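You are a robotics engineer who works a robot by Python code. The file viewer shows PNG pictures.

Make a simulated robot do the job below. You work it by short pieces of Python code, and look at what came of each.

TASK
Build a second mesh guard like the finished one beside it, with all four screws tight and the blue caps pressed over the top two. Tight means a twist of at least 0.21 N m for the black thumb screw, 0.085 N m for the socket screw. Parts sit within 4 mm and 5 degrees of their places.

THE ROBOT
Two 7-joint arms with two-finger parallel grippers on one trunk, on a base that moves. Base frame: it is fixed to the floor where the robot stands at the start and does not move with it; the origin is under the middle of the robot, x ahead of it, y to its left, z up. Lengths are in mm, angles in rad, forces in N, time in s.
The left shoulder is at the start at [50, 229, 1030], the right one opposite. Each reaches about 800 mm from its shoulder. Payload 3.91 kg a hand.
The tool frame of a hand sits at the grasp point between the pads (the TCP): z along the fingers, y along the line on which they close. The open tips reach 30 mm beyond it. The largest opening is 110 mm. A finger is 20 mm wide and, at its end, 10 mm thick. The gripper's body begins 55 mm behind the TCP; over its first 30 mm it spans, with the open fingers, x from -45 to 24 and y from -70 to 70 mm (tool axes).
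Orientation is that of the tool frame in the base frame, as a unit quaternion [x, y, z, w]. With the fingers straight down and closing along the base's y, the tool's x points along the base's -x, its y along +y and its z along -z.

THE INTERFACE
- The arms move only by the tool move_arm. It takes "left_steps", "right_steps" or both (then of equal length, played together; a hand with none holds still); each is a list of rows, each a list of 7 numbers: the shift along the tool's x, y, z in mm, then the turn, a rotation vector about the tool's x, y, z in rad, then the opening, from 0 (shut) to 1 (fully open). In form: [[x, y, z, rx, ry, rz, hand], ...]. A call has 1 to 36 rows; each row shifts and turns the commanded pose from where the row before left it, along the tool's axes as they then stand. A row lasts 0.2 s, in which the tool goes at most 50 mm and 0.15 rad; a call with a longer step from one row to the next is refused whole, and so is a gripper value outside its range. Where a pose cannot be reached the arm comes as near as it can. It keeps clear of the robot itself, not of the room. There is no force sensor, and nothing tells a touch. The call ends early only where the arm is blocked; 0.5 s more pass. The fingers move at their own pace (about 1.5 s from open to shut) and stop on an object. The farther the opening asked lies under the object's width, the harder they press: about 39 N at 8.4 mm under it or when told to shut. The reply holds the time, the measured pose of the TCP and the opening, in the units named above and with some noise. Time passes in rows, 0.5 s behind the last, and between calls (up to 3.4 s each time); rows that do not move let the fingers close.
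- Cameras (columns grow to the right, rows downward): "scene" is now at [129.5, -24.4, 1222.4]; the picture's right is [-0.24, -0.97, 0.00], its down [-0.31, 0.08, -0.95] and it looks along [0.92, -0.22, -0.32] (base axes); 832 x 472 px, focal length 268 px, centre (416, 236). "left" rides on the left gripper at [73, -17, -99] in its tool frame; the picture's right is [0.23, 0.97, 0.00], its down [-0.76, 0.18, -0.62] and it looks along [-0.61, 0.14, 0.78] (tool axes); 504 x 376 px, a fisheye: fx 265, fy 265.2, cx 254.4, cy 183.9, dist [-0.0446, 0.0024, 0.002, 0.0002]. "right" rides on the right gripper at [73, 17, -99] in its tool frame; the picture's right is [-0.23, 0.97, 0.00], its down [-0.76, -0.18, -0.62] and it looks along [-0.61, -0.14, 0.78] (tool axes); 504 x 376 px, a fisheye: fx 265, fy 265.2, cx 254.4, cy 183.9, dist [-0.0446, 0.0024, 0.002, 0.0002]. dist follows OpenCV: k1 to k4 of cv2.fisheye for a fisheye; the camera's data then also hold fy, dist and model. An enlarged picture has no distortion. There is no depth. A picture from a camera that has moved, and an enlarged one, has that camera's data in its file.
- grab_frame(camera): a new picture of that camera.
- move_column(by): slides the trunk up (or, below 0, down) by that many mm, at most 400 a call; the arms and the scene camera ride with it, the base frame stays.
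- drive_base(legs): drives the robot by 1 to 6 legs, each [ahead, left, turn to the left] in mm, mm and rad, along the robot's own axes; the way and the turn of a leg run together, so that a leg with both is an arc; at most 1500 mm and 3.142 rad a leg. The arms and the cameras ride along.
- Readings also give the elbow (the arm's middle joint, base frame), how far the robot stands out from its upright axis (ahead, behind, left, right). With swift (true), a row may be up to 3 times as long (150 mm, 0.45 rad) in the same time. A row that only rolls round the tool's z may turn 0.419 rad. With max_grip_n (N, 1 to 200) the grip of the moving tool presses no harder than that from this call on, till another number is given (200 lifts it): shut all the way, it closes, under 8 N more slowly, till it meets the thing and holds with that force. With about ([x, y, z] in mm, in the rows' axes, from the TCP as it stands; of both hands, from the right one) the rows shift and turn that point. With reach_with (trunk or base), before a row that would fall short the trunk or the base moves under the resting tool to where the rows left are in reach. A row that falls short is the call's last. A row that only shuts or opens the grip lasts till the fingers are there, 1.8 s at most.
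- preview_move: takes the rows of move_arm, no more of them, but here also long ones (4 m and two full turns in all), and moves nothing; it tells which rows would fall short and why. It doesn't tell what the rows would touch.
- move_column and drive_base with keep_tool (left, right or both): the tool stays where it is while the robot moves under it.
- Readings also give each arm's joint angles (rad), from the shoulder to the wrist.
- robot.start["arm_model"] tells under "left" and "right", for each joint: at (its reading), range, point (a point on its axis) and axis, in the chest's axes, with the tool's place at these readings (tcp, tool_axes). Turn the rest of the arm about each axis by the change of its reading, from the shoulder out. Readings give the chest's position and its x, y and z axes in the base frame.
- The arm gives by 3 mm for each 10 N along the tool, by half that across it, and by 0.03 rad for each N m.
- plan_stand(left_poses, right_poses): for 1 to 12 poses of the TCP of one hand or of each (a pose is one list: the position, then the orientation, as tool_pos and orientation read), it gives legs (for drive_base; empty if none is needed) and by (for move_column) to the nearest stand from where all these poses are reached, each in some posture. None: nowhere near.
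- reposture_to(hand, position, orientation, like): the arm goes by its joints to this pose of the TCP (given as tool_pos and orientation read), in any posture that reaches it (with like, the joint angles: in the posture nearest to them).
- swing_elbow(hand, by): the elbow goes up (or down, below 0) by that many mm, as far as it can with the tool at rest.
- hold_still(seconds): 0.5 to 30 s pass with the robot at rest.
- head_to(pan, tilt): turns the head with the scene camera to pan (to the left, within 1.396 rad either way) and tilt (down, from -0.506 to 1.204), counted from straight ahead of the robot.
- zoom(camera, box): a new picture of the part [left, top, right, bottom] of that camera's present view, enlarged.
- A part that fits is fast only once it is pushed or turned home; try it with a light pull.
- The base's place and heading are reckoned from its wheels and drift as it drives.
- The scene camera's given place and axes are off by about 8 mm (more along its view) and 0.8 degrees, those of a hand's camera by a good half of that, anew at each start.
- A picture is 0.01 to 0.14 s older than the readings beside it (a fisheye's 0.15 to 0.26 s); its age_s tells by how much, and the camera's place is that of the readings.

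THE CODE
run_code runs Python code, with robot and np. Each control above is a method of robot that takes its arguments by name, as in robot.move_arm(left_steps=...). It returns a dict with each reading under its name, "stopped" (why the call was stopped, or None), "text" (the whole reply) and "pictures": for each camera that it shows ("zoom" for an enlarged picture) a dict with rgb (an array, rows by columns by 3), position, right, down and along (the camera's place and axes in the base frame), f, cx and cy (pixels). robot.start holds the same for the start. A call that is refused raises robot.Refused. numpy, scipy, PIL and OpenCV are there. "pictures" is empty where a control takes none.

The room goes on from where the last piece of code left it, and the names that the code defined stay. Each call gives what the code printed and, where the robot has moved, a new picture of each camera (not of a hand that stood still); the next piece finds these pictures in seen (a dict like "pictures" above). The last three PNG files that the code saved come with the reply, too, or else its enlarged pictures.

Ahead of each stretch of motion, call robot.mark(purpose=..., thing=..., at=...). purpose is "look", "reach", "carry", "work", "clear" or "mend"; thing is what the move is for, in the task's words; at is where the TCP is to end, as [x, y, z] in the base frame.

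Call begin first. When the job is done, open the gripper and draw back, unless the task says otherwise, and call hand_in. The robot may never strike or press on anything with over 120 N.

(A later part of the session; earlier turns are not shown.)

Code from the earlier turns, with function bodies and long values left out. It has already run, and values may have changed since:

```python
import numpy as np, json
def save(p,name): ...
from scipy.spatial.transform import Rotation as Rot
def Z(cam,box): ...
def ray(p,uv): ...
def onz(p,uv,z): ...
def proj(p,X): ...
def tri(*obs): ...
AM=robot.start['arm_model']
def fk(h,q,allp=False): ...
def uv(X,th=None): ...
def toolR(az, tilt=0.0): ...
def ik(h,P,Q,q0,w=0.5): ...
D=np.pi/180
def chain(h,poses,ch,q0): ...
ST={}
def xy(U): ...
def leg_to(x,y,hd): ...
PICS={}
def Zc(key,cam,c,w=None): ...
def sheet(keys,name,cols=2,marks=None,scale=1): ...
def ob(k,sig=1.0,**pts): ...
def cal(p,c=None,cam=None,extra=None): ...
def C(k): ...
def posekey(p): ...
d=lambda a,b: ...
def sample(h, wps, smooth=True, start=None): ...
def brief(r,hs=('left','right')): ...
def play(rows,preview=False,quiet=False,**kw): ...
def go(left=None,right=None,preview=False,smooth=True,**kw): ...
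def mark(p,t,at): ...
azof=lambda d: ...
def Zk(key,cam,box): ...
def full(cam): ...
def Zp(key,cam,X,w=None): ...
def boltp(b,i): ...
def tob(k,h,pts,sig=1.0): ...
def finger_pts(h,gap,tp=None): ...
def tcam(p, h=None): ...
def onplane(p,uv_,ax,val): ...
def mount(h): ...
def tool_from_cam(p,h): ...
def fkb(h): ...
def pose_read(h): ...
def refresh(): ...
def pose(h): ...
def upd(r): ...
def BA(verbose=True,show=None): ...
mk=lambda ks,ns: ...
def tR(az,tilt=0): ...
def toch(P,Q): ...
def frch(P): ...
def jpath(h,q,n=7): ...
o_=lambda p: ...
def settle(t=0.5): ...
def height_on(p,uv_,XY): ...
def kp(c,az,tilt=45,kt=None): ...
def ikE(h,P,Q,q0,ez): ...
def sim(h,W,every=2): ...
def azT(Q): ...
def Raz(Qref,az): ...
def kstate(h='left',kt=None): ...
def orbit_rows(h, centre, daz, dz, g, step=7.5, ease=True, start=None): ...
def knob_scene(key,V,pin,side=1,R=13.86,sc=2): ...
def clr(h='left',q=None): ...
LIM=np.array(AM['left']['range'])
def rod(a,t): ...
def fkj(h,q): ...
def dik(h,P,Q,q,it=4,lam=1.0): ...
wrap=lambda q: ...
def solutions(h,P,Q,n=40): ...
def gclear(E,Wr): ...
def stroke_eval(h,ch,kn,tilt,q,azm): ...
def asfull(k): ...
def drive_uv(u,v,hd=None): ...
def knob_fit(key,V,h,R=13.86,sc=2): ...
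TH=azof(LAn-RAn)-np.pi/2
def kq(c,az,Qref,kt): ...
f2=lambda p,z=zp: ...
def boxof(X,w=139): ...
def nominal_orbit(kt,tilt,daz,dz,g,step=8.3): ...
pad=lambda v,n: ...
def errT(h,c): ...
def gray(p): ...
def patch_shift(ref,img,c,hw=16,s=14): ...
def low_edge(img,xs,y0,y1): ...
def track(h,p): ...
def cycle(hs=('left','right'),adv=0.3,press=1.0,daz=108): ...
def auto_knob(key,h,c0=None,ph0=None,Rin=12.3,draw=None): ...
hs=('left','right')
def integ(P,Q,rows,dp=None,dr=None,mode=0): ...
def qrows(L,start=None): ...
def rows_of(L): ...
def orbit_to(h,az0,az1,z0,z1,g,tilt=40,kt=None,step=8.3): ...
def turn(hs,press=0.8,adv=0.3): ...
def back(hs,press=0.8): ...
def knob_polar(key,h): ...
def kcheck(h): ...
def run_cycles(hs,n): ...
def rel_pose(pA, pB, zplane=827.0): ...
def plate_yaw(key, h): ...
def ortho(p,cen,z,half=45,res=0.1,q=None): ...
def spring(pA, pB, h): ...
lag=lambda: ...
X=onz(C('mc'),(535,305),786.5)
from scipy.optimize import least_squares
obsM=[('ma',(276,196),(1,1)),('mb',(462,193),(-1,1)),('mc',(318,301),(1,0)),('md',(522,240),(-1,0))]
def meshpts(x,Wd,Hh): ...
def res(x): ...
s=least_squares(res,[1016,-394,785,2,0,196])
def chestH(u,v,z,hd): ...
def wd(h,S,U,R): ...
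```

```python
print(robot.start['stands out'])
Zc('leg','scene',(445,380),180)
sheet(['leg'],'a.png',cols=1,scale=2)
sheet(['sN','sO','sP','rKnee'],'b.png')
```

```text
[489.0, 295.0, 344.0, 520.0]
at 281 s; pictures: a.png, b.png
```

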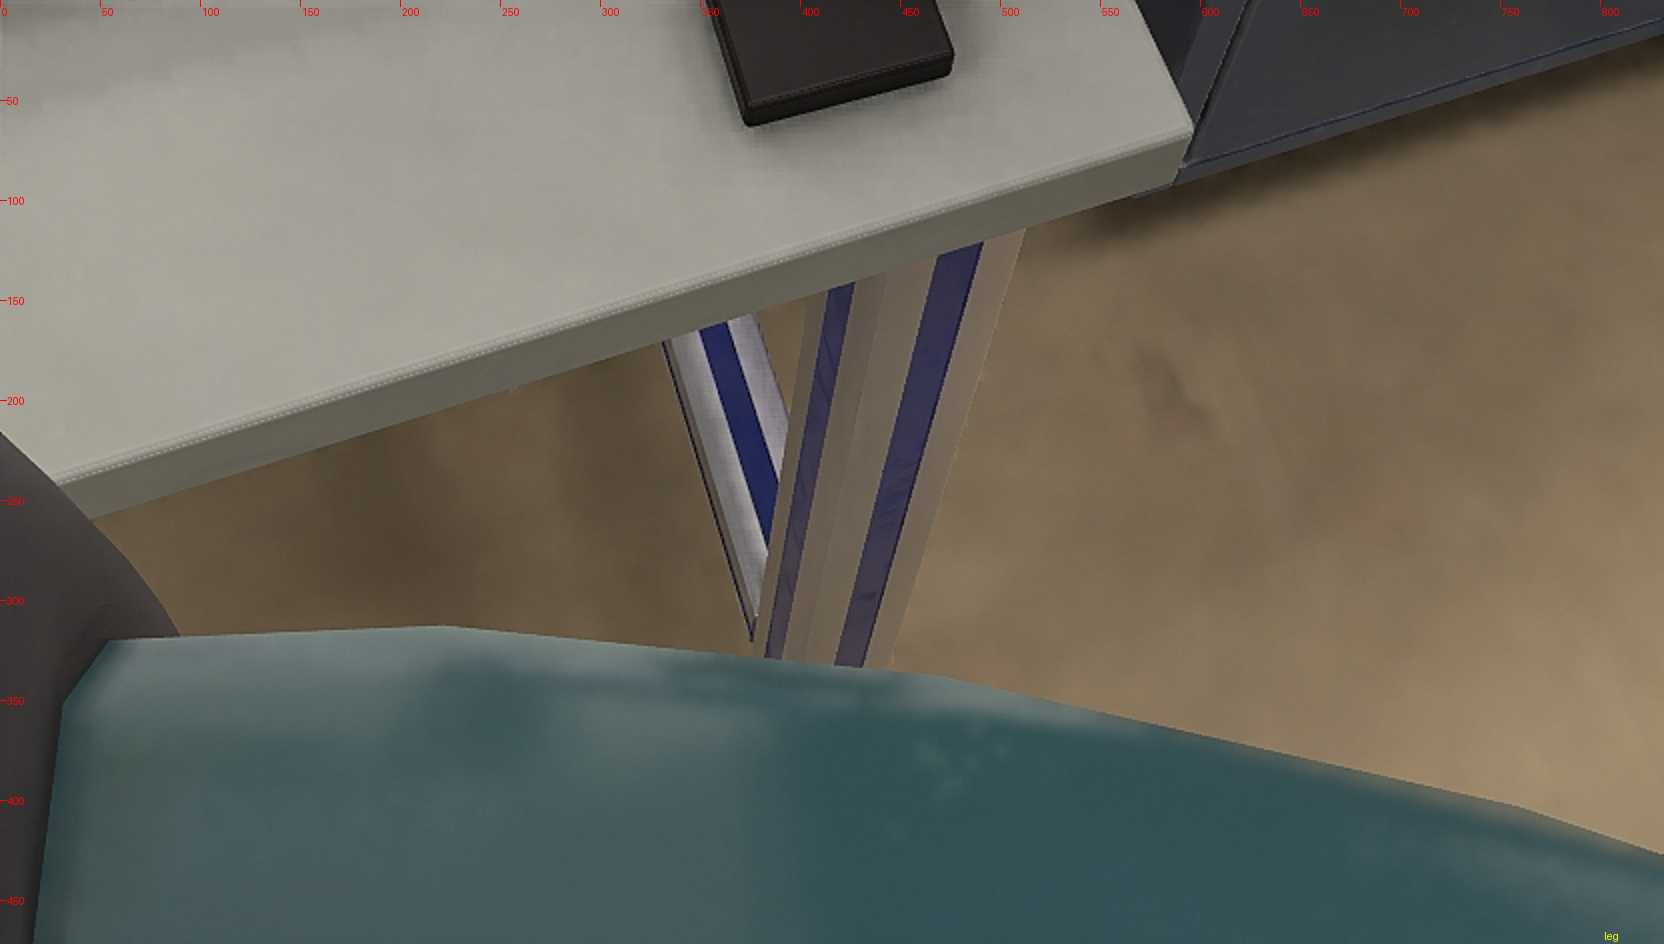

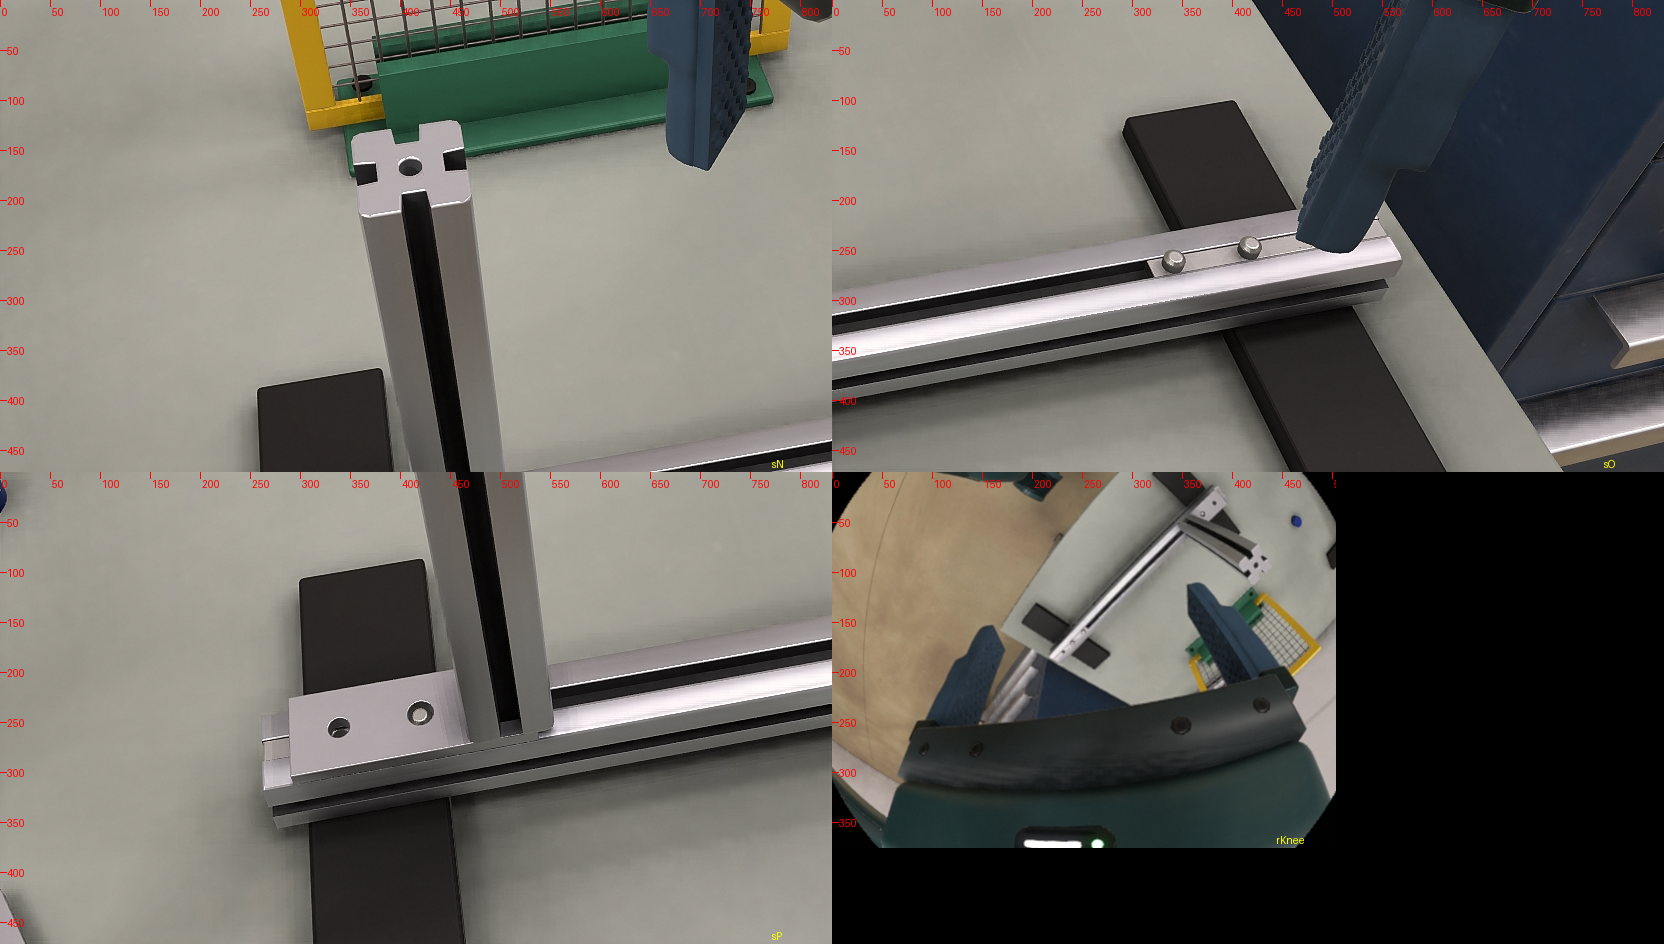

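```python
Zk('kb1','right',[0,130,200,376]);Zk('kb2','left',[230,0,504,200])
sheet(['kb1','kb2'],'a.png',scale=1)
print(PICS['kb1']['rgb'].shape,PICS['kb2']['rgb'].shape)
for px in [(443,135),(403,150),(513,114),(445,335),(376,320)]:
    print(px,[uv(onz(C('leg'),px,z)).round().tolist() for z in (750,600,400,200,0)])
print(uv(onz(C('leg'),(597,65),780.5)),uv(onz(C('leg'),(30,242),780.5)))
```

```text
(504, 504, 3) (504, 504, 3)
(443, 135) [[666.0, -628.0, 750.0], [715.0, -658.0, 600.0], [780.0, -699.0, 400.0], [845.0, -739.0, 200.0], [910.0, -779.0, 0.0]]
(403, 150) [[664.0, -608.0, 750.0], [712.0, -634.0, 600.0], [777.0, -667.0, 400.0], [842.0, -700.0, 200.0], [907.0, -734.0, 0.0]]
(513, 114) [[666.0, -663.0, 750.0], [716.0, -702.0, 600.0], [781.0, -754.0, 400.0], [847.0, -806.0, 200.0], [912.0, -858.0, 0.0]]
(445, 335) [[590.0, -602.0, 750.0], [619.0, -626.0, 600.0], [658.0, -657.0, 400.0], [698.0, -688.0, 200.0], [737.0, -720.0, 0.0]]
(376, 320) [[602.0, -576.0, 750.0], [635.0, -593.0, 600.0], [678.0, -616.0, 400.0], [722.0, -638.0, 200.0], [765.0, -660.0, 0.0]]
[ 667.16 -699.44  780.5 ] [ 657.77 -443.49  780.5 ]
at 281 s; pictures: a.png
```

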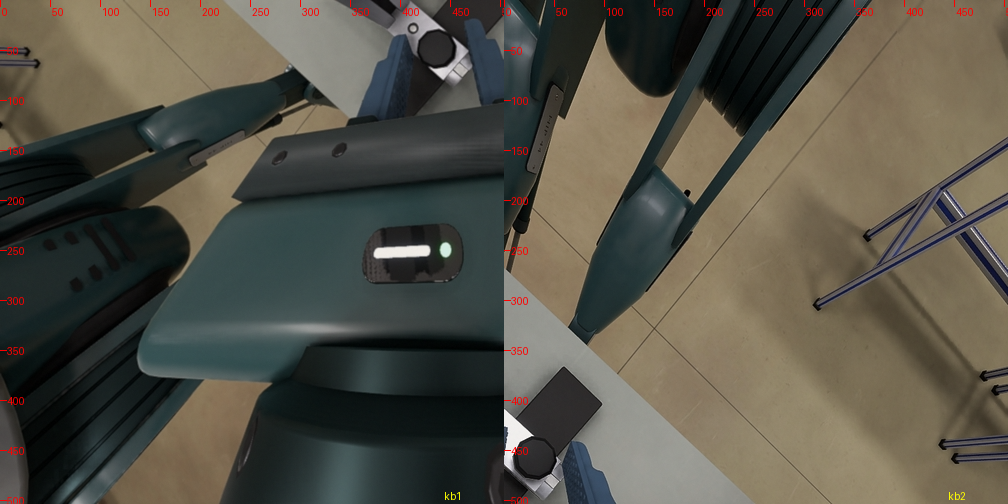

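```python
def simS(h,seq,q=None,show=True,step=30):
    # seq: list of (stand,U,R)
    q=np.array(ST[h+'_joint angles']) if q is None else q
    P0,Q0=toch(*pose(h)) if q is None else fk(h,q)
    for S,U,R in seq:
        A,c=chestH(*S);P1,Q1=A@(xy(U)-c),A@R
        rv=Rot.from_matrix(Q0.T@Q1).as_rotvec();n=max(1,int(np.linalg.norm(P1-P0)/step),int(np.linalg.norm(rv)/0.12));em=0
        for i in range(1,n+1):
            q,e=ik(h,P0+(P1-P0)*i/n,Q0@Rot.from_rotvec(rv*i/n).as_matrix(),q);em=max(em,e)
        P0,Q0=P1,Q1
        pts=fk(h,q,True)[2]
        if show: print(np.round(U).tolist(),'err %.1f'%em,q.round(2),'elb',uv(A.T@pts[3]+c).round(),'wr',uv(A.T@pts[5]+c).round())
    return q
S0=(356,-490,1193,0)
for zc in (1193,1260):
  for t in (-15,0,15):
    S=(450,-345,zc,15);print(zc,t)
    q=simS('right',[(S0,(783,-660,900),tR(51,40)),(S0,(800,-680,1060),tR(65,20)),(S,(1019,-394,1050),tR(92,t)),(S,(1019,-394,974),tR(92,t)),(S,(1019,-394,1060),tR(92,t)),(S,(830,-452,1230),tR(90,t)),(S,(783,-452,1200),tR(90,t)),(S,(783,-452,1004),tR(90,t))])
```

```text
1193 -15
[783, -660, 900] err 0.0 [ 1.4   1.11 -1.9   2.11 -2.13  0.52  0.34] elb [ 556. -989. 1160.] wr [ 706. -755. 1045.]
[800, -680, 1060] err 0.0 [ 1.83  1.01 -1.73  1.97 -1.36  1.23 -0.2 ] elb [ 582. -971. 1236.] wr [ 772. -739. 1239.]
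[1019, -394, 1050] err 0.0 [ 1.84  0.46 -1.89  1.32 -1.42  1.67 -0.54] elb [ 857. -597. 1264.] wr [1017. -345. 1234.]
[1019, -394, 974] err 0.0 [ 1.72  0.45 -1.94  1.32 -1.49  1.54 -0.5 ] elb [ 864. -593. 1229.] wr [1017. -345. 1158.]
[1019, -394, 1060] err 0.0 [ 1.86  0.46 -1.88  1.32 -1.41  1.69 -0.54] elb [ 856. -597. 1269.] wr [1017. -345. 1244.]
[830, -452, 1230] err 0.0 [ 2.36  0.73 -1.76  1.93 -0.94  1.96 -0.14] elb [ 776. -694. 1363.] wr [ 830. -403. 1414.]
[783, -452, 1200] err 0.0 [ 2.38  0.76 -1.76  2.13 -0.88  1.86  0.01] elb [ 771. -703. 1362.] wr [ 783. -403. 1384.]
[783, -452, 1004] err 0.0 [ 2.    0.74 -2.05  2.35 -1.4   1.48  0.2 ] elb [ 823. -684. 1286.] wr [ 783. -403. 1188.]
1193 0
[783, -660, 900] err 0.0 [ 1.4   1.11 -1.9   2.11 -2.13  0.52  0.34] elb [ 556. -989. 1160.] wr [ 706. -755. 1045.]
[800, -680, 1060] err 0.0 [ 1.83  1.01 -1.73  1.97 -1.36  1.23 -0.2 ] elb [ 582. -971. 1236.] wr [ 772. -739. 1239.]
[1019, -394, 1050] err 0.0 [ 1.82  0.61 -1.8   1.41 -1.36  1.51 -0.57] elb [ 849. -642. 1253.] wr [1019. -394. 1240.]
[1019, -394, 974] err 0.0 [ 1.69  0.6  -1.86  1.42 -1.44  1.37 -0.56] elb [ 855. -640. 1220.] wr [1019. -394. 1164.]
[1019, -394, 1060] err 0.0 [ 1.83  0.61 -1.8   1.41 -1.35  1.53 -0.57] elb [ 848. -642. 1257.] wr [1019. -394. 1250.]
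[830, -452, 1230] err 0.0 [ 2.26  0.89 -1.6   1.98 -0.96  1.85 -0.14] elb [ 774. -732. 1326.] wr [ 830. -452. 1420.]
[783, -452, 1200] err 0.0 [ 2.27  0.94 -1.59  2.19 -0.91  1.76 -0.  ] elb [ 767. -744. 1321.] wr [ 783. -452. 1390.]
[783, -452, 1004] err 0.0 [ 1.88  0.99 -1.9   2.44 -1.51  1.4   0.1 ] elb [ 794. -748. 1244.] wr [ 783. -452. 1194.]
1193 15
[783, -660, 900] err 0.0 [ 1.4   1.11 -1.9   2.11 -2.13  0.52  0.34] elb [ 556. -989. 1160.] wr [ 706. -755. 1045.]
[800, -680, 1060] err 0.0 [ 1.83  1.01 -1.73  1.97 -1.36  1.23 -0.2 ] elb [ 582. -971. 1236.] wr [ 772. -739. 1239.]
[1019, -394, 1050] err 0.0 [ 1.76  0.75 -1.72  1.48 -1.28  1.35 -0.64] elb [ 837. -682. 1234.] wr [1021. -443. 1234.]
[1019, -394, 974] err 0.0 [ 1.63  0.74 -1.77  1.48 -1.35  1.2  -0.66] elb [ 841. -680. 1203.] wr [1021. -443. 1158.]
[1019, -394, 1060] err 0.0 [ 1.77  0.75 -1.71  1.47 -1.27  1.37 -0.64] elb [ 837. -681. 1238.] wr [1021. -443. 1244.]
[830, -452, 1230] err 0.0 [ 2.2   1.05 -1.51  2.04 -0.94  1.69 -0.19] elb [ 758. -768. 1294.] wr [ 830. -501. 1413.]
[783, -452, 1200] err 0.0 [ 2.2   1.12 -1.51  2.25 -0.92  1.61 -0.07] elb [ 746. -783. 1284.] wr [ 783. -501. 1383.]
[783, -452, 1004] err 6.9 [ 1.55  1.23 -1.57  2.46 -1.55  1.31 -0.08] elb [ 750. -797. 1190.] wr [ 792. -499. 1188.]
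1260 -15
[783, -660, 900] err 0.0 [ 1.4   1.11 -1.9   2.11 -2.13  0.52  0.34] elb [ 556. -989. 1160.] wr [ 706. -755. 1045.]
[800, -680, 1060] err 0.0 [ 1.83  1.01 -1.73  1.97 -1.36  1.23 -0.2 ] elb [ 582. -971. 1236.] wr [ 772. -739. 1239.]
[1019, -394, 1050] err 0.0 [ 1.74  0.45 -1.93  1.33 -1.48  1.56 -0.51] elb [ 863. -594. 1301.] wr [1017. -345. 1234.]
[1019, -394, 974] err 0.0 [ 1.61  0.42 -1.98  1.27 -1.55  1.43 -0.49] elb [ 867. -583. 1262.] wr [1017. -345. 1158.]
[1019, -394, 1060] err 0.0 [ 1.75  0.45 -1.93  1.33 -1.47  1.58 -0.51] elb [ 862. -595. 1305.] wr [1017. -345. 1244.]
[830, -452, 1230] err 0.0 [ 2.19  0.78 -1.74  2.07 -1.08  1.87 -0.06] elb [ 796. -701. 1393.] wr [ 830. -403. 1414.]
[783, -452, 1200] err 0.0 [ 2.18  0.79 -1.75  2.26 -1.05  1.78  0.1 ] elb [ 796. -703. 1390.] wr [ 783. -403. 1384.]
[783, -452, 1004] err 0.0 [ 1.77  0.72 -2.07  2.32 -1.64  1.45  0.26] elb [ 840. -676. 1299.] wr [ 783. -403. 1188.]
1260 0
[783, -660, 900] err 0.0 [ 1.4   1.11 -1.9   2.11 -2.13  0.52  0.34] elb [ 556. -989. 1160.] wr [ 706. -755. 1045.]
[800, -680, 1060] err 0.0 [ 1.83  1.01 -1.73  1.97 -1.36  1.23 -0.2 ] elb [ 582. -971. 1236.] wr [ 772. -739. 1239.]
[1019, -394, 1050] err 0.0 [ 1.71  0.61 -1.85  1.42 -1.43  1.39 -0.56] elb [ 854. -640. 1291.] wr [1019. -394. 1240.]
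[1019, -394, 974] err 0.0 [ 1.58  0.58 -1.9   1.37 -1.5   1.25 -0.56] elb [ 858. -631. 1256.] wr [1019. -394. 1164.]
[1019, -394, 1060] err 0.0 [ 1.73  0.61 -1.84  1.42 -1.42  1.41 -0.56] elb [ 853. -641. 1296.] wr [1019. -394. 1250.]
[830, -452, 1230] err 0.0 [ 2.15  0.95 -1.66  2.13 -1.08  1.72 -0.11] elb [ 779. -744. 1367.] wr [ 830. -452. 1420.]
[783, -452, 1200] err 0.0 [ 2.15  0.99 -1.67  2.32 -1.08  1.64  0.03] elb [ 775. -751. 1361.] wr [ 783. -452. 1390.]
[783, -452, 1004] err 0.0 [ 1.71  0.96 -2.01  2.41 -1.76  1.3   0.15] elb [ 805. -740. 1279.] wr [ 783. -452. 1194.]
1260 15
[783, -660, 900] err 0.0 [ 1.4   1.11 -1.9   2.11 -2.13  0.52  0.34] elb [ 556. -989. 1160.] wr [ 706. -755. 1045.]
[800, -680, 1060] err 0.0 [ 1.83  1.01 -1.73  1.97 -1.36  1.23 -0.2 ] elb [ 582. -971. 1236.] wr [ 772. -739. 1239.]
[1019, -394, 1050] err 0.0 [ 1.65  0.75 -1.77  1.48 -1.34  1.22 -0.66] elb [ 841. -680. 1275.] wr [1021. -443. 1234.]
[1019, -394, 974] err 0.0 [ 1.52  0.71 -1.82  1.43 -1.4   1.08 -0.69] elb [ 844. -672. 1242.] wr [1021. -443. 1158.]
[1019, -394, 1060] err 0.0 [ 1.66  0.75 -1.76  1.49 -1.33  1.24 -0.65] elb [ 840. -681. 1279.] wr [1021. -443. 1244.]
[830, -452, 1230] err 0.0 [ 2.08  1.13 -1.58  2.18 -1.07  1.55 -0.19] elb [ 755. -781. 1334.] wr [ 830. -501. 1413.]
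[783, -452, 1200] err 0.0 [ 2.07  1.19 -1.59  2.39 -1.09  1.48 -0.07] elb [ 744. -793. 1325.] wr [ 783. -501. 1383.]
[783, -452, 1004] err 6.8 [ 1.27  1.22 -1.58  2.46 -1.84  1.21 -0.06] elb [ 746. -797. 1224.] wr [ 783. -501. 1187.]
at 281 s; pictures: none, as the robot has not moved
```

```python
S2=(450,-345,1193,15)
def back(U,R,S=S2):
    A,c=chestH(*S);A0=np.array(ST['chest axes']);c0=np.array(ST['chest position'])
    P=A0.T@(A@(xy(U)-c))+c0;P[2]=U[2];return P,A0.T@A@R
PL,QL=back((795,-120,1110),tR(-90,72));PR,QR=back((1019,-394.5,1055),tR(92,-12))
print(uv(PL),uv(PR),uv(pose('left')[0]),uv(pose('right')[0]))
l0=uv(pose('left')[0]);r0=uv(pose('right')[0])
WL=[dict(p=xy(l0+[3,8,45]),v=25),dict(p=xy([785,-245,1050]),R=tR(-125,55)),dict(p=xy([770,-275,1100]),R=tR(-112,66)),dict(p=PL,R=QL)]
WR=[dict(p=xy(r0+[-2,-8,45]),v=25),dict(p=xy([800,-690,1030]),R=tR(62,18)),dict(p=PR,R=QR)]
sim('left',WL);sim('right',WR)
go(left=WL,right=WR,preview=True)
```

```text
[ 748.39 -363.6  1110.  ] [ 892.5  -687.26 1055.  ] [ 793.23 -263.52  863.15] [ 776.84 -646.28  862.02]
0.0 [ 1.36  0.69 -1.83  1.19 -0.98  1.53 -2.22] elb [ 652.  -80. 1134.] wr [ 898. -200. 1009.] tcp [ 793. -264.  863.]
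0.0 [ 1.44  0.75 -1.81  1.26 -0.94  1.6  -2.15] elb [ 645.  -65. 1156.] wr [ 900. -188. 1055.] tcp [ 795. -256.  911.]
0.0 [ 1.51  0.87 -1.75  1.34 -0.78  1.65 -1.99] elb [ 623.  -38. 1176.] wr [ 892. -153. 1107.] tcp [ 791. -250.  979.]
0.0 [ 1.58  0.99 -1.7   1.42 -0.61  1.65 -1.78] elb [ 596.  -14. 1191.] wr [ 874. -121. 1154.] tcp [ 784. -248. 1045.]
0.0 [ 1.59  1.08 -1.67  1.54 -0.47  1.53 -1.64] elb [ 573.    2. 1195.] wr [ 849. -114. 1172.] tcp [ 775. -265. 1083.]
0.0 [ 1.59  1.12 -1.65  1.7  -0.38  1.33 -1.54] elb [ 561.    9. 1194.] wr [ 822. -139. 1175.] tcp [ 763. -305. 1103.]
0.0 [ 1.57  1.1  -1.64  1.84 -0.35  1.1  -1.48] elb [ 566.    6. 1191.] wr [ 799. -183. 1169.] tcp [ 750. -356. 1109.]
0.0 [ 1.57  1.1  -1.64  1.86 -0.34  1.07 -1.48] elb [ 567.    5. 1191.] wr [ 796. -189. 1169.] tcp [ 748. -364. 1110.]
0.0 [ 1.28  1.04 -1.9   2.06 -2.33  0.49  0.47] elb [ 568. -978. 1138.] wr [ 700. -741. 1008.] tcp [ 777. -646.  862.]
0.0 [ 1.43  1.11 -1.91  2.14 -2.11  0.57  0.33] elb [ 558. -989. 1165.] wr [ 703. -748. 1058.] tcp [ 777. -656.  909.]
0.0 [ 1.63  1.1  -1.84  2.11 -1.69  0.86  0.03] elb [ 563. -987. 1197.] wr [ 735. -748. 1135.] tcp [ 787. -672.  969.]
0.0 [ 1.78  1.   -1.78  1.97 -1.45  1.18 -0.14] elb [ 585. -971. 1226.] wr [ 775. -739. 1204.] tcp [ 803. -688. 1024.]
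0.0 [ 1.83  0.81 -1.8   1.75 -1.39  1.4  -0.28] elb [ 627. -930. 1246.] wr [ 827. -706. 1229.] tcp [ 837. -689. 1040.]
0.0 [ 1.85  0.6  -1.84  1.48 -1.39  1.57 -0.44] elb [ 664. -879. 1260.] wr [ 878. -668. 1239.] tcp [ 874. -688. 1050.]
0.0 [ 1.85  0.49 -1.86  1.34 -1.4   1.65 -0.54] elb [ 679. -849. 1264.] wr [ 902. -649. 1241.] tcp [ 892. -687. 1055.]
0.0 [ 1.85  0.49 -1.86  1.34 -1.4   1.65 -0.54] elb [ 679. -849. 1264.] wr [ 902. -649. 1241.] tcp [ 892. -687. 1055.]
13 rows: every row is in reach
at 281 s; pictures: scene
```

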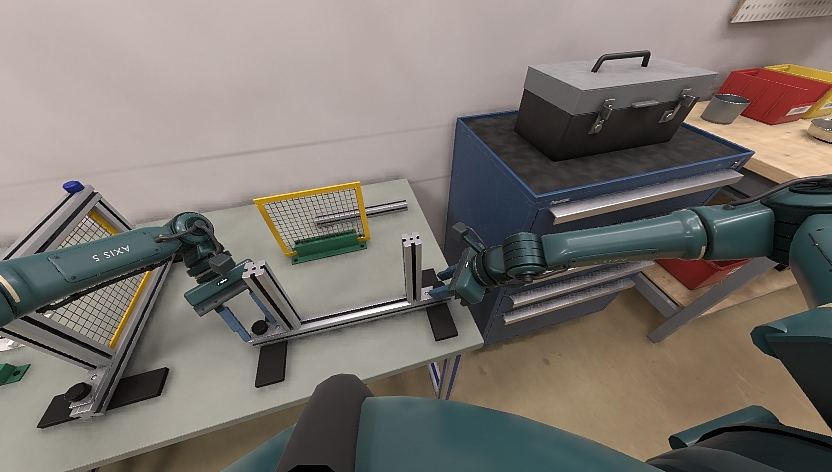

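```python
mark('clear','black thumb screws',PR)
r=go(left=WL,right=WR)
print(uv(pose('left')[0]),uv(pose('right')[0]))
```

```text
t 284.0 stopped None
left [ 648.93 -516.47 1109.77] az 242.04 zaxis [-0.4453, -0.8411, -0.3069] gap 39.5 q [1.532, 1.101, -1.611, 1.868, -0.36, 1.073, -1.475] elb [554.8, -121.0, 1189.9]
right [ 722.28 -865.46 1054.33] az 64.02 zaxis [-0.0936, -0.1873, -0.9778] gap 39.2 q [1.88, 0.475, -1.923, 1.337, -1.361, 1.621, -0.545] elb [477.9, -974.0, 1272.7]
  > left joints allow a turn about the tool's z of: [1.745, -4.887]
  > right joints allow a turn about the tool's z of: [3.665, -2.443]
[ 745.78 -362.85 1109.77] [ 893.33 -687.51 1054.33]
at 284 s; pictures: scene, right, left
```

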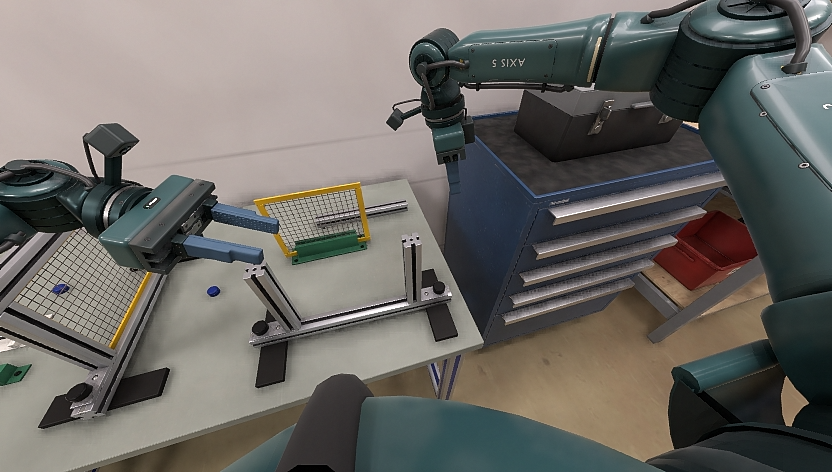

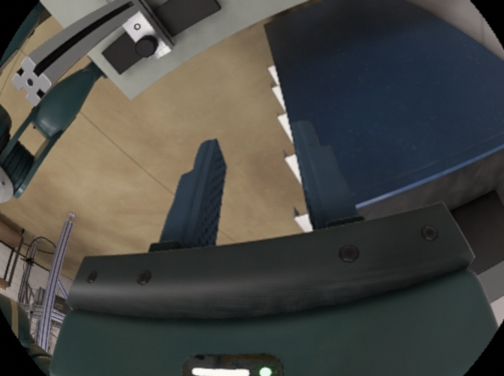

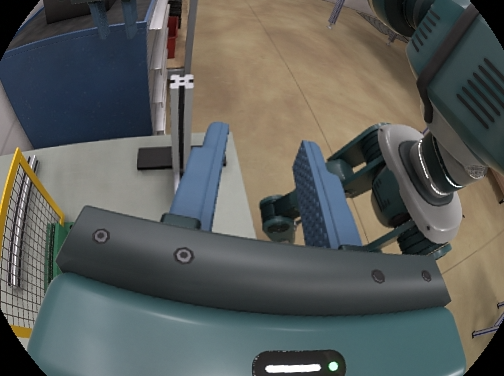

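```python
Zk('kb1','right',[0,40,160,200]);Zk('kb2','left',[230,90,430,290])
sheet(['kb1','kb2'],'a.png',scale=1)
# record references for re-registration after the drive
Zc('pl0','scene',(254,272),60);Zc('pr0','scene',(412,241),60)
```

```text
at 284 s; pictures: a.png
```

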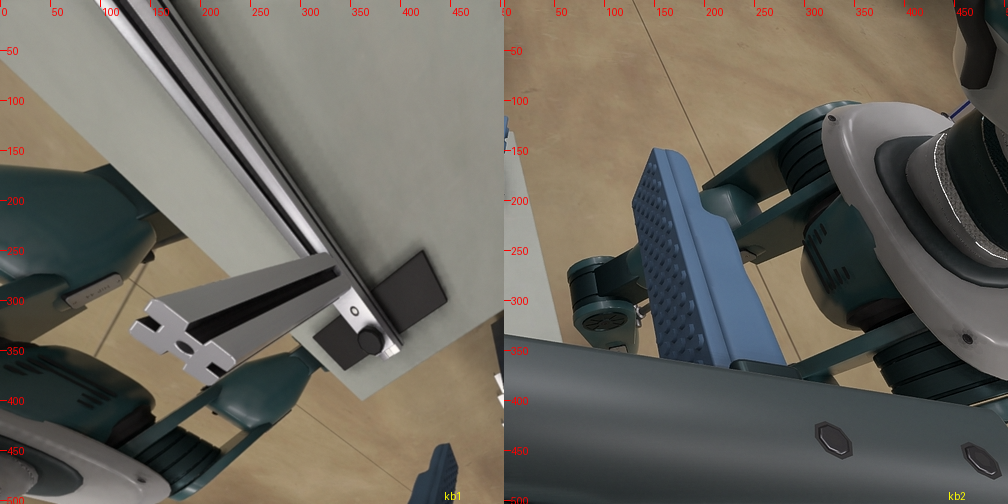

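```python
mark('reach','mesh panel',xy([1019,-405,1055]))
off=uv(ST['chest position'])[:2]-uv(list(ST['robot x, y, heading'][:2])+[0])[:2];print(off)
r=drive_uv(450-off[0],-358-off[1],TH+15*D)
r=upd(robot.head_to(pan=-0.45,tilt=0.85));settle()
print(uv(pose('left')[0]),uv(pose('right')[0]),ST['head pan, tilt'])
```

```text
[ 3.6  -2.37]
leg [111.4047670391546, 119.76706776214041, 0.26338833409671003]
None [361.6, -449.0, 0.047] [ 452.34 -357.42 1194.3 ] ['stands out: [602.0, 295.0, 560.0, 426.0]']
[ 795.69 -129.5  1110.21] [1020.65 -406.3  1054.1 ] [-0.45, 0.852]
at 288 s; pictures: scene, right, left
```

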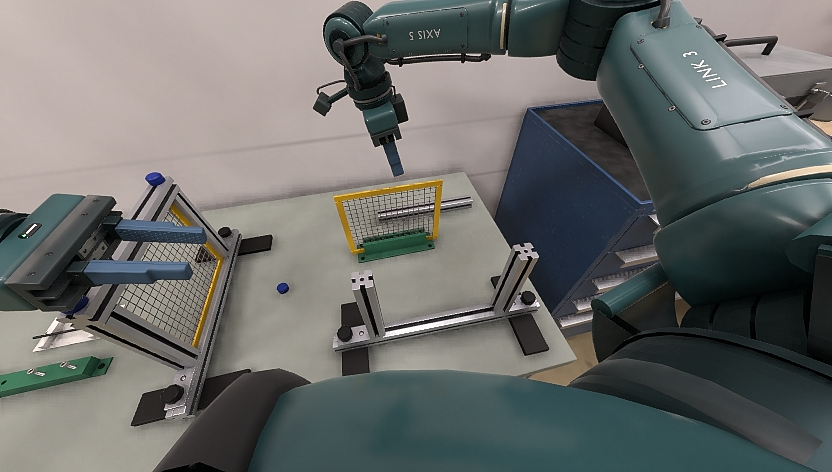

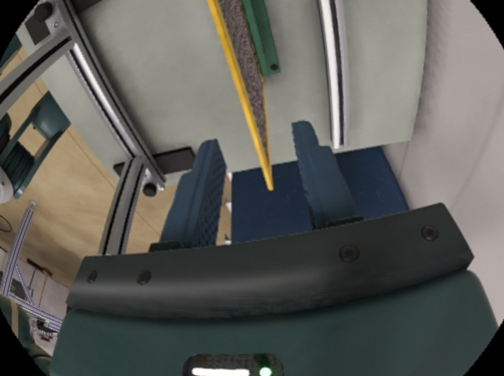

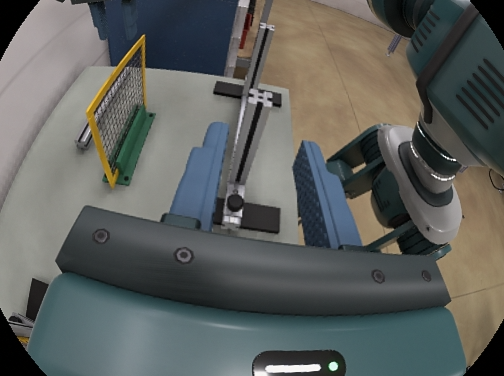

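```python
Zc('pl','scene',(362,279),50);Zc('pr','scene',(524,251),50)
Zc('ma','scene',(342,201),40);Zc('mb','scene',(434,186),40);Zc('mc','scene',(358,253),40);Zc('md','scene',(432,238),40)
sheet(['pl','pr'],'a.png');sheet(['ma','mb','mc','md'],'b.png')
Zc('l1','left',(261,98),60);Zc('l2','left',(267,30),60);Zc('r1','right',(268,180),60);Zc('r2','right',(338,130),60);Zc('r3','right',(222,30),60);Zc('l3','left',(140,45),60)
sheet(['l1','l2','l3','r1','r2','r3'],'c.png',cols=3)
```

```text
at 288 s; pictures: a.png, b.png, c.png
```

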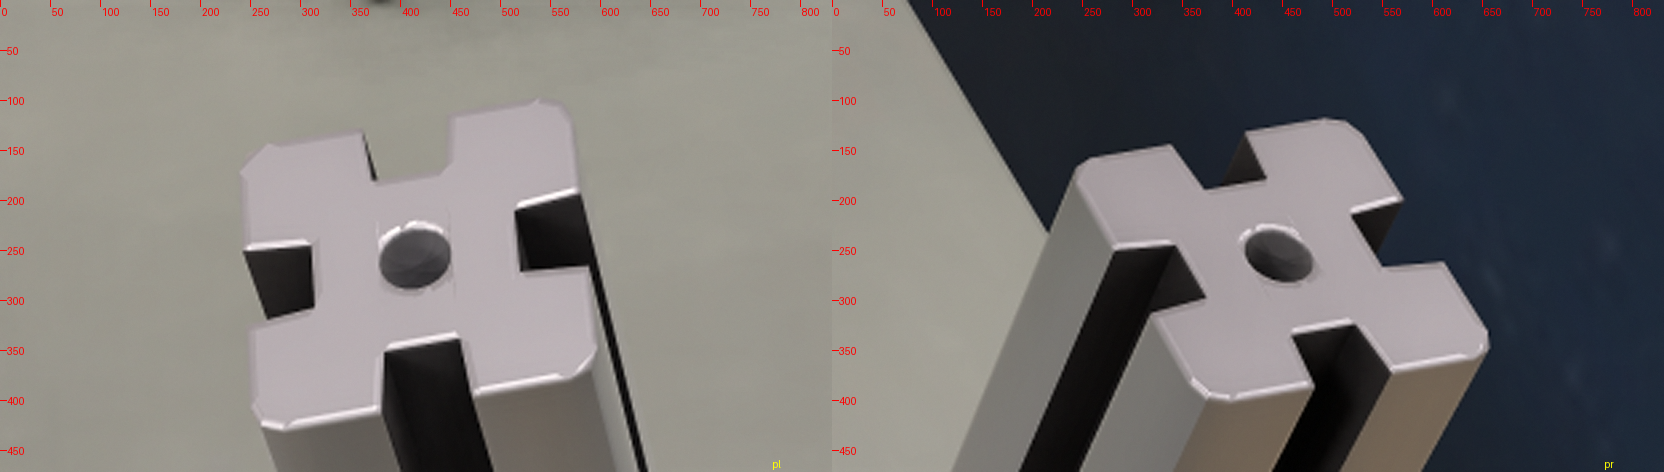

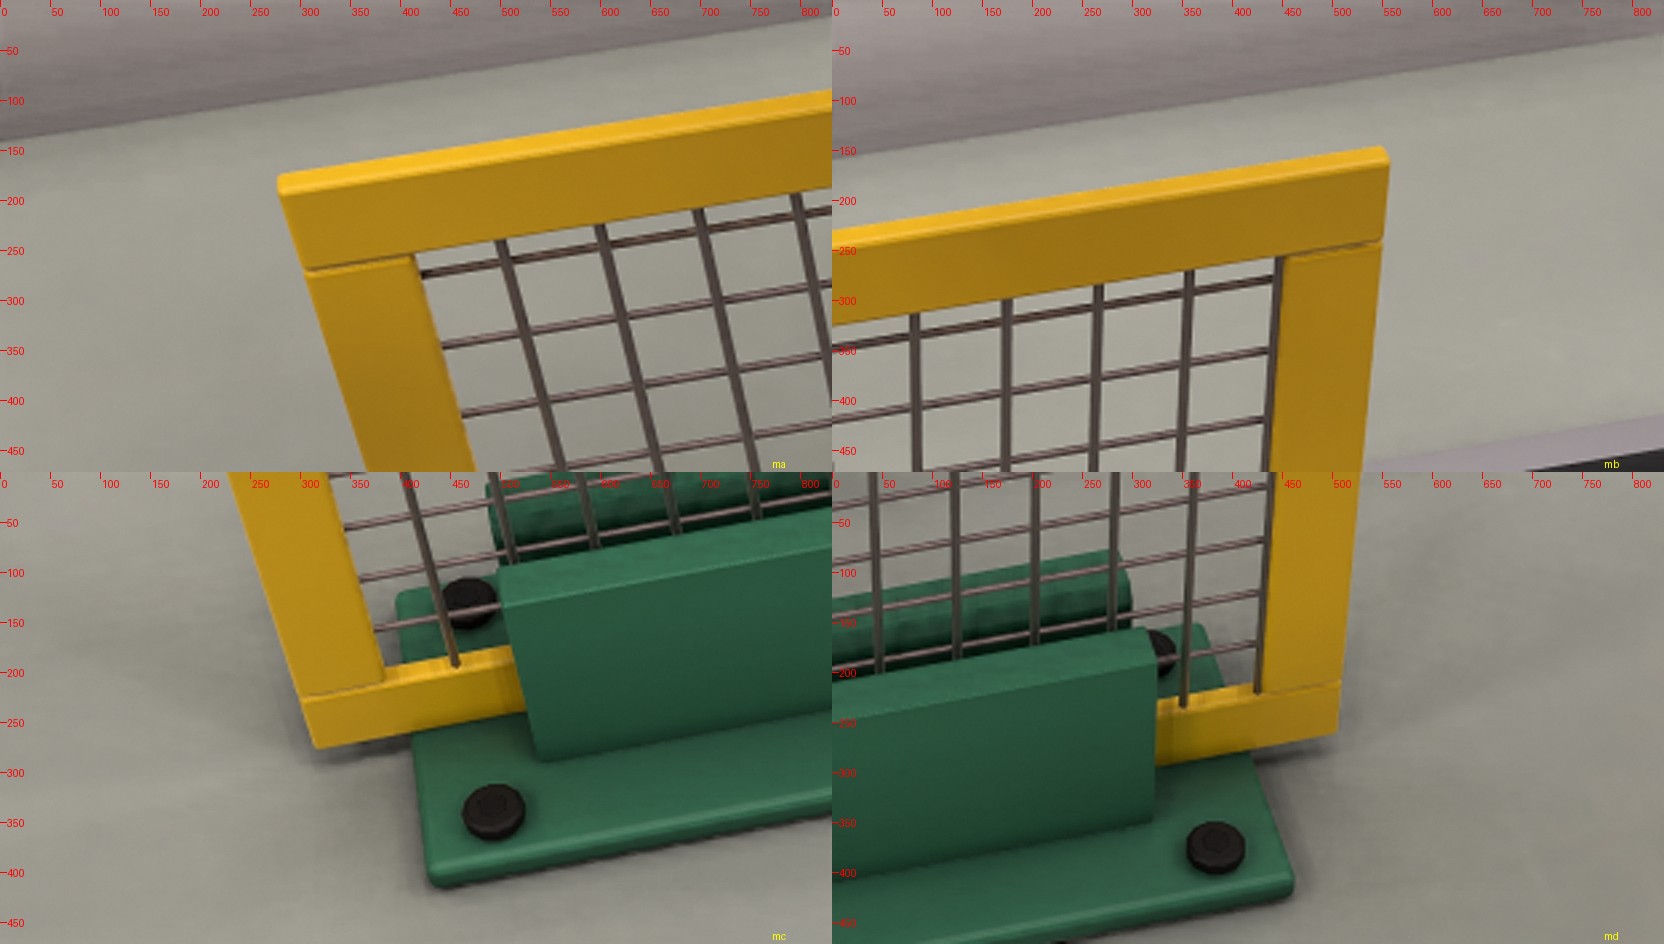

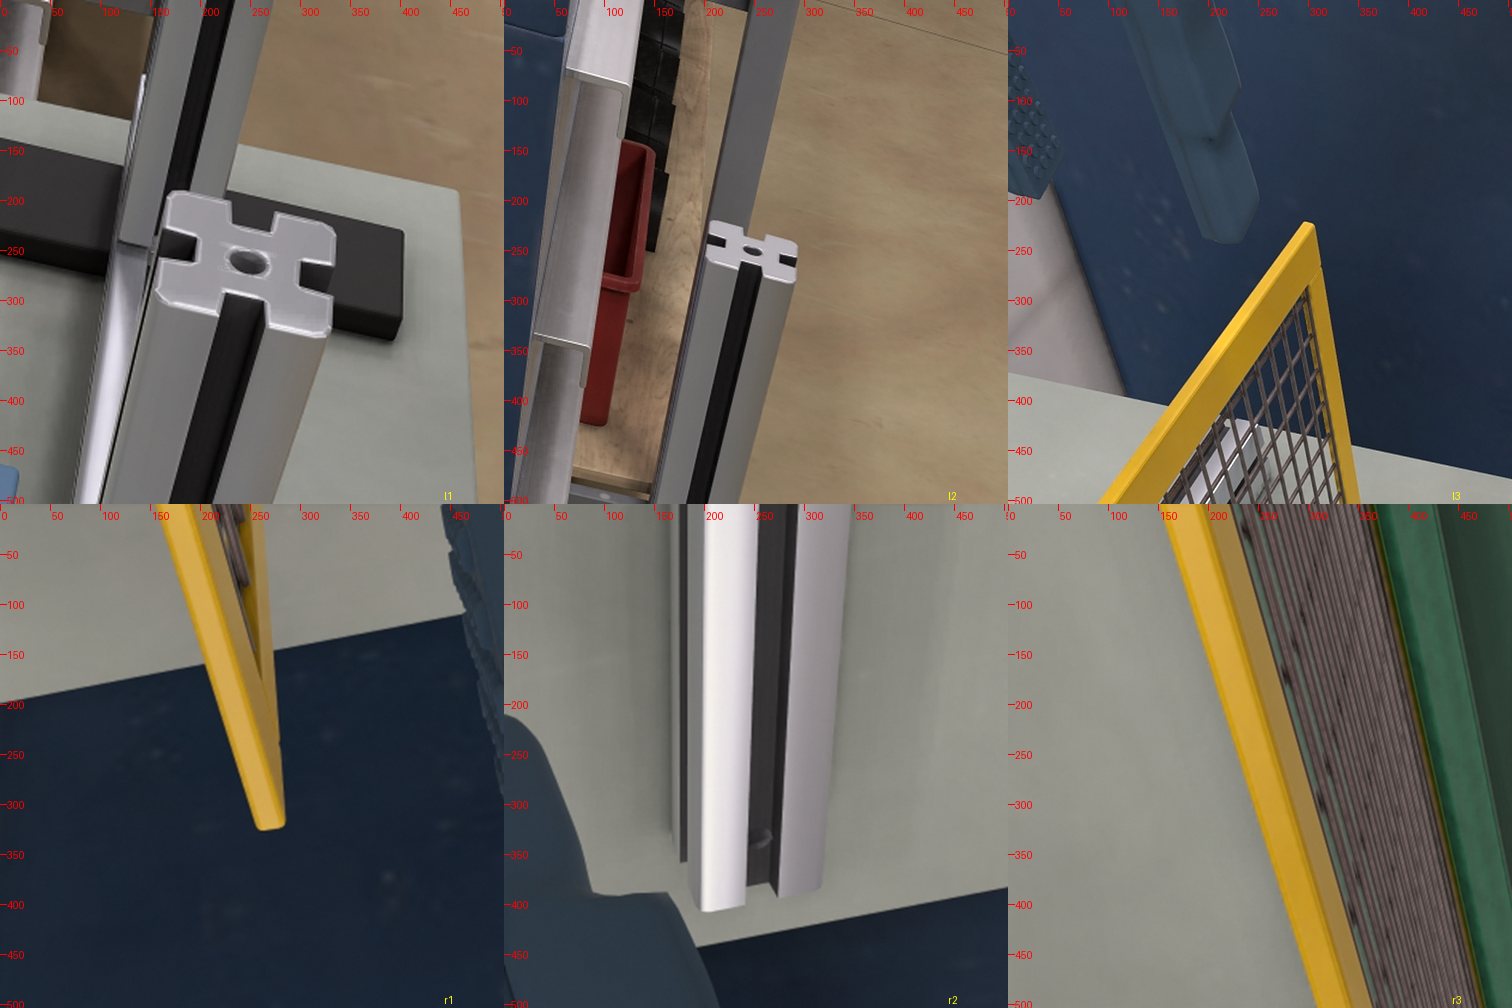

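```python
HL=onz(C('pl'),(415,257),1007.5);HR=onz(C('pr'),(1278-832,254),1007.5)
print('scene',uv(HL),uv(HR),np.linalg.norm(HL-HR))
print('left',uv(onz(C('l1'),(247.5,262),1007.5)),uv(onz(C('l2'),(753-504,251),1007.5)))
for a,b in (((C('pl'),(415,257)),(C('l1'),(247.5,262))),((C('pr'),(446,254)),(C('l2'),(249,251)))):
    X,e=tri(a,b);print(uv(X),e)
obsM=[('ma',(280,197),(1,1)),('mb',(1389-832,163),(-1,1)),('mc',(316,750-472),(1,0)),('md',(1337-832,733-472),(-1,0))]
s=least_squares(res,[1016,-394,785,2,0,196]);print(s.x,s.fun)
f=meshpts(s.x,230,s.x[5]);print(uv(f(1,1)),uv(f(-1,1)))
# right camera: top edge centre line
zt=f(0,1)[2]
print('right cam top',uv(onz(C('r1'),(270,829-504),zt)),uv(onz(C('r1'),(173,0),zt)),uv(onz(C('r3'),(1174-1008,2),zt)),uv(onz(C('r3'),(1330-1008,500),zt)))
print('left cam top',uv(onz(C('l3'),(1308-1008,222),zt)))
print(tri((C('r1'),(259,326)),(C('mb'),(557,163))))
print(uv(onz(C('r2'),(760-504,837-504),804.5)))
```

```text
scene [ 784.43 -324.52 1007.5 ] [ 784.64 -574.27 1007.5 ] 249.75181356083914
left [ 784.65 -326.01 1007.5 ] [ 784.27 -578.55 1007.5 ]
[ 784.46 -324.75 1008.12] [0.41, 0.41]
[ 784.2  -573.66 1009.01] [0.5, 0.5]
[1017.73 -391.56  784.55    2.09   -1.6   196.03] [-0.88 -0.33 -0.32  0.58  1.13  0.33  0.4  -0.63]
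[1008.07 -276.84  980.5 ] [1016.46 -506.69  980.5 ]
right cam top [1017.09 -509.99  980.5 ] [1015.31 -451.38  980.5 ] [1010.6  -335.05  980.5 ] [1012.35 -377.55  980.5 ]
left cam top [1020.64 -513.42  980.5 ]
(array([ 880.95, -715.72,  982.  ]), [0.75, 0.75])
[1138.7  -623.79  804.5 ]
at 288 s; pictures: none, as the robot has not moved
```

```python
RM=tR(92.0,-12);PM=xy([1017.8,-392.3,974])
mark('reach','mesh panel',PM)
r=go(right=[dict(p=PM+[0,0,45],R=RM,g=0.28,v=25),dict(p=PM,g=0.28,v=20)])
settle();print(uv(pose('right')[0]))
PICS['r1']=full('right');Zp('s1','scene',PM,80);sheet(['r1','s1'],'a.png')
```

```text
t 289.3 stopped None
right [ 908.97 -602.37  975.23] az 79.29 zaxis [-0.0388, -0.205, -0.978] gap 30.5 q [1.738, 0.433, -1.96, 1.326, -1.44, 1.491, -0.49] elb [713.5, -773.0, 1236.2]
  > right joints allow a turn about the tool's z of: [3.491, -2.443]
[1018.15 -390.29  975.47]
at 290 s; pictures: scene, right, a.png
```

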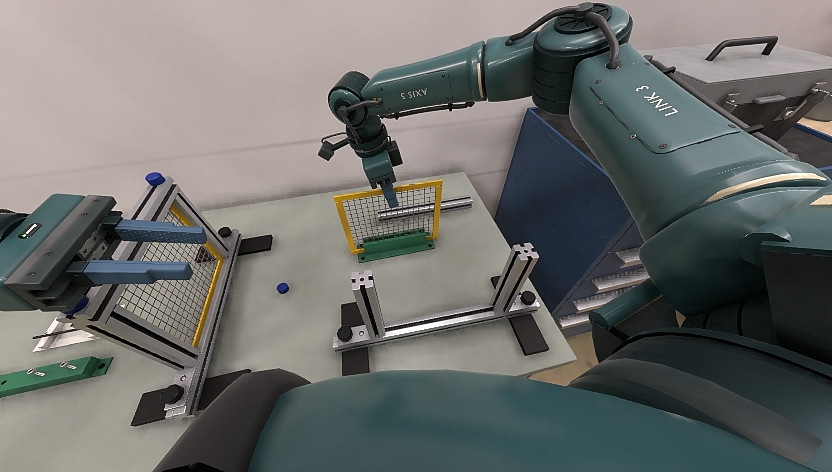

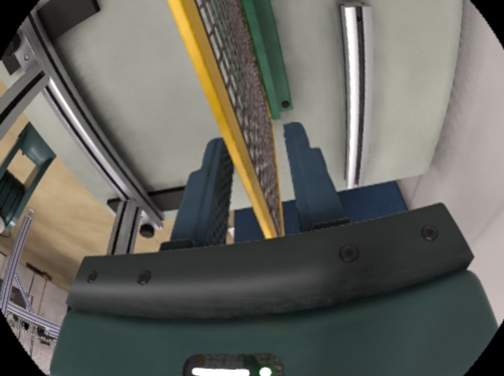

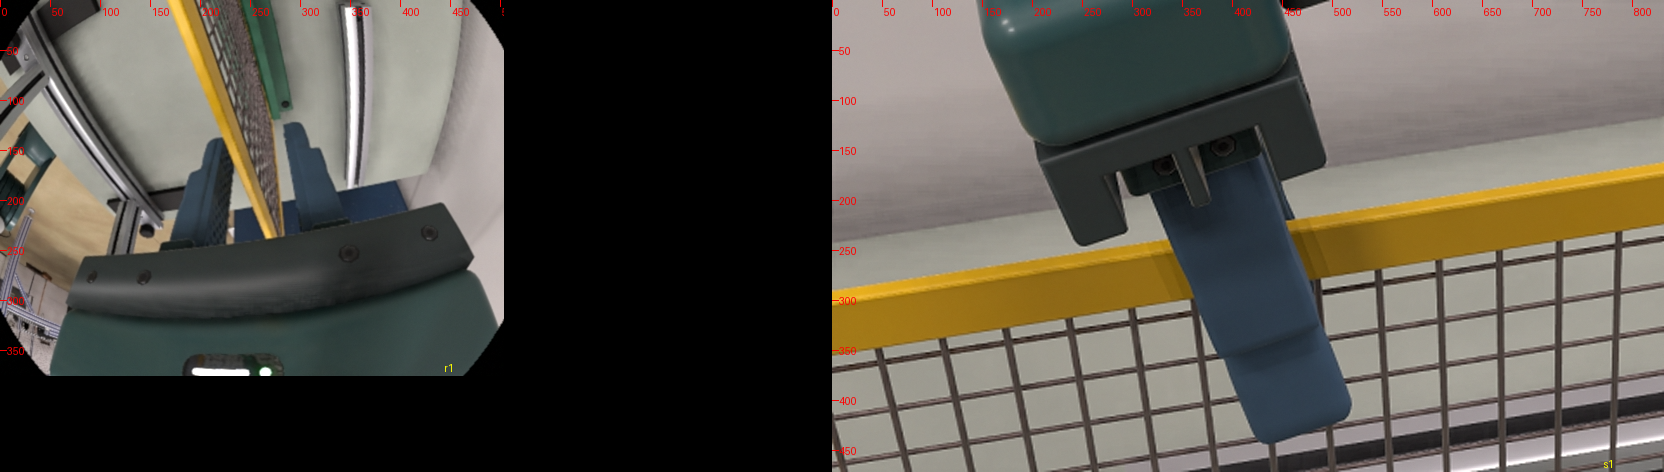

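```python
Zc('b1','right',(353,22),50);Zc('b2','right',(353,175),50)
mark('reach','mesh panel',PM)
r=play({'right':[[0,0,0,0,0,0,0]]},max_grip_n=25)
settle();print(uv(pose('right')[0]),ST['right_finger_gap'])
Zc('ma','scene',(342,201),40);Zc('mb','scene',(434,186),40);Zc('mc','scene',(358,253),40);Zc('md','scene',(432,238),40)
sheet(['b1','b2'],'a.png');sheet(['ma','mb','mc','md'],'b.png')
```

```text
t 291.1 stopped None
right [ 908.05 -602.64  974.62] az 79.29 zaxis [-0.0366, -0.2046, -0.9782] gap 3.8 q [1.74, 0.435, -1.96, 1.33, -1.442, 1.489, -0.49] elb [714.0, -773.9, 1236.4]
  > right joints allow a turn about the tool's z of: [3.491, -2.443]
[1017.42 -390.57  974.71] 3.8
at 292 s; pictures: scene, right, a.png, b.png
```

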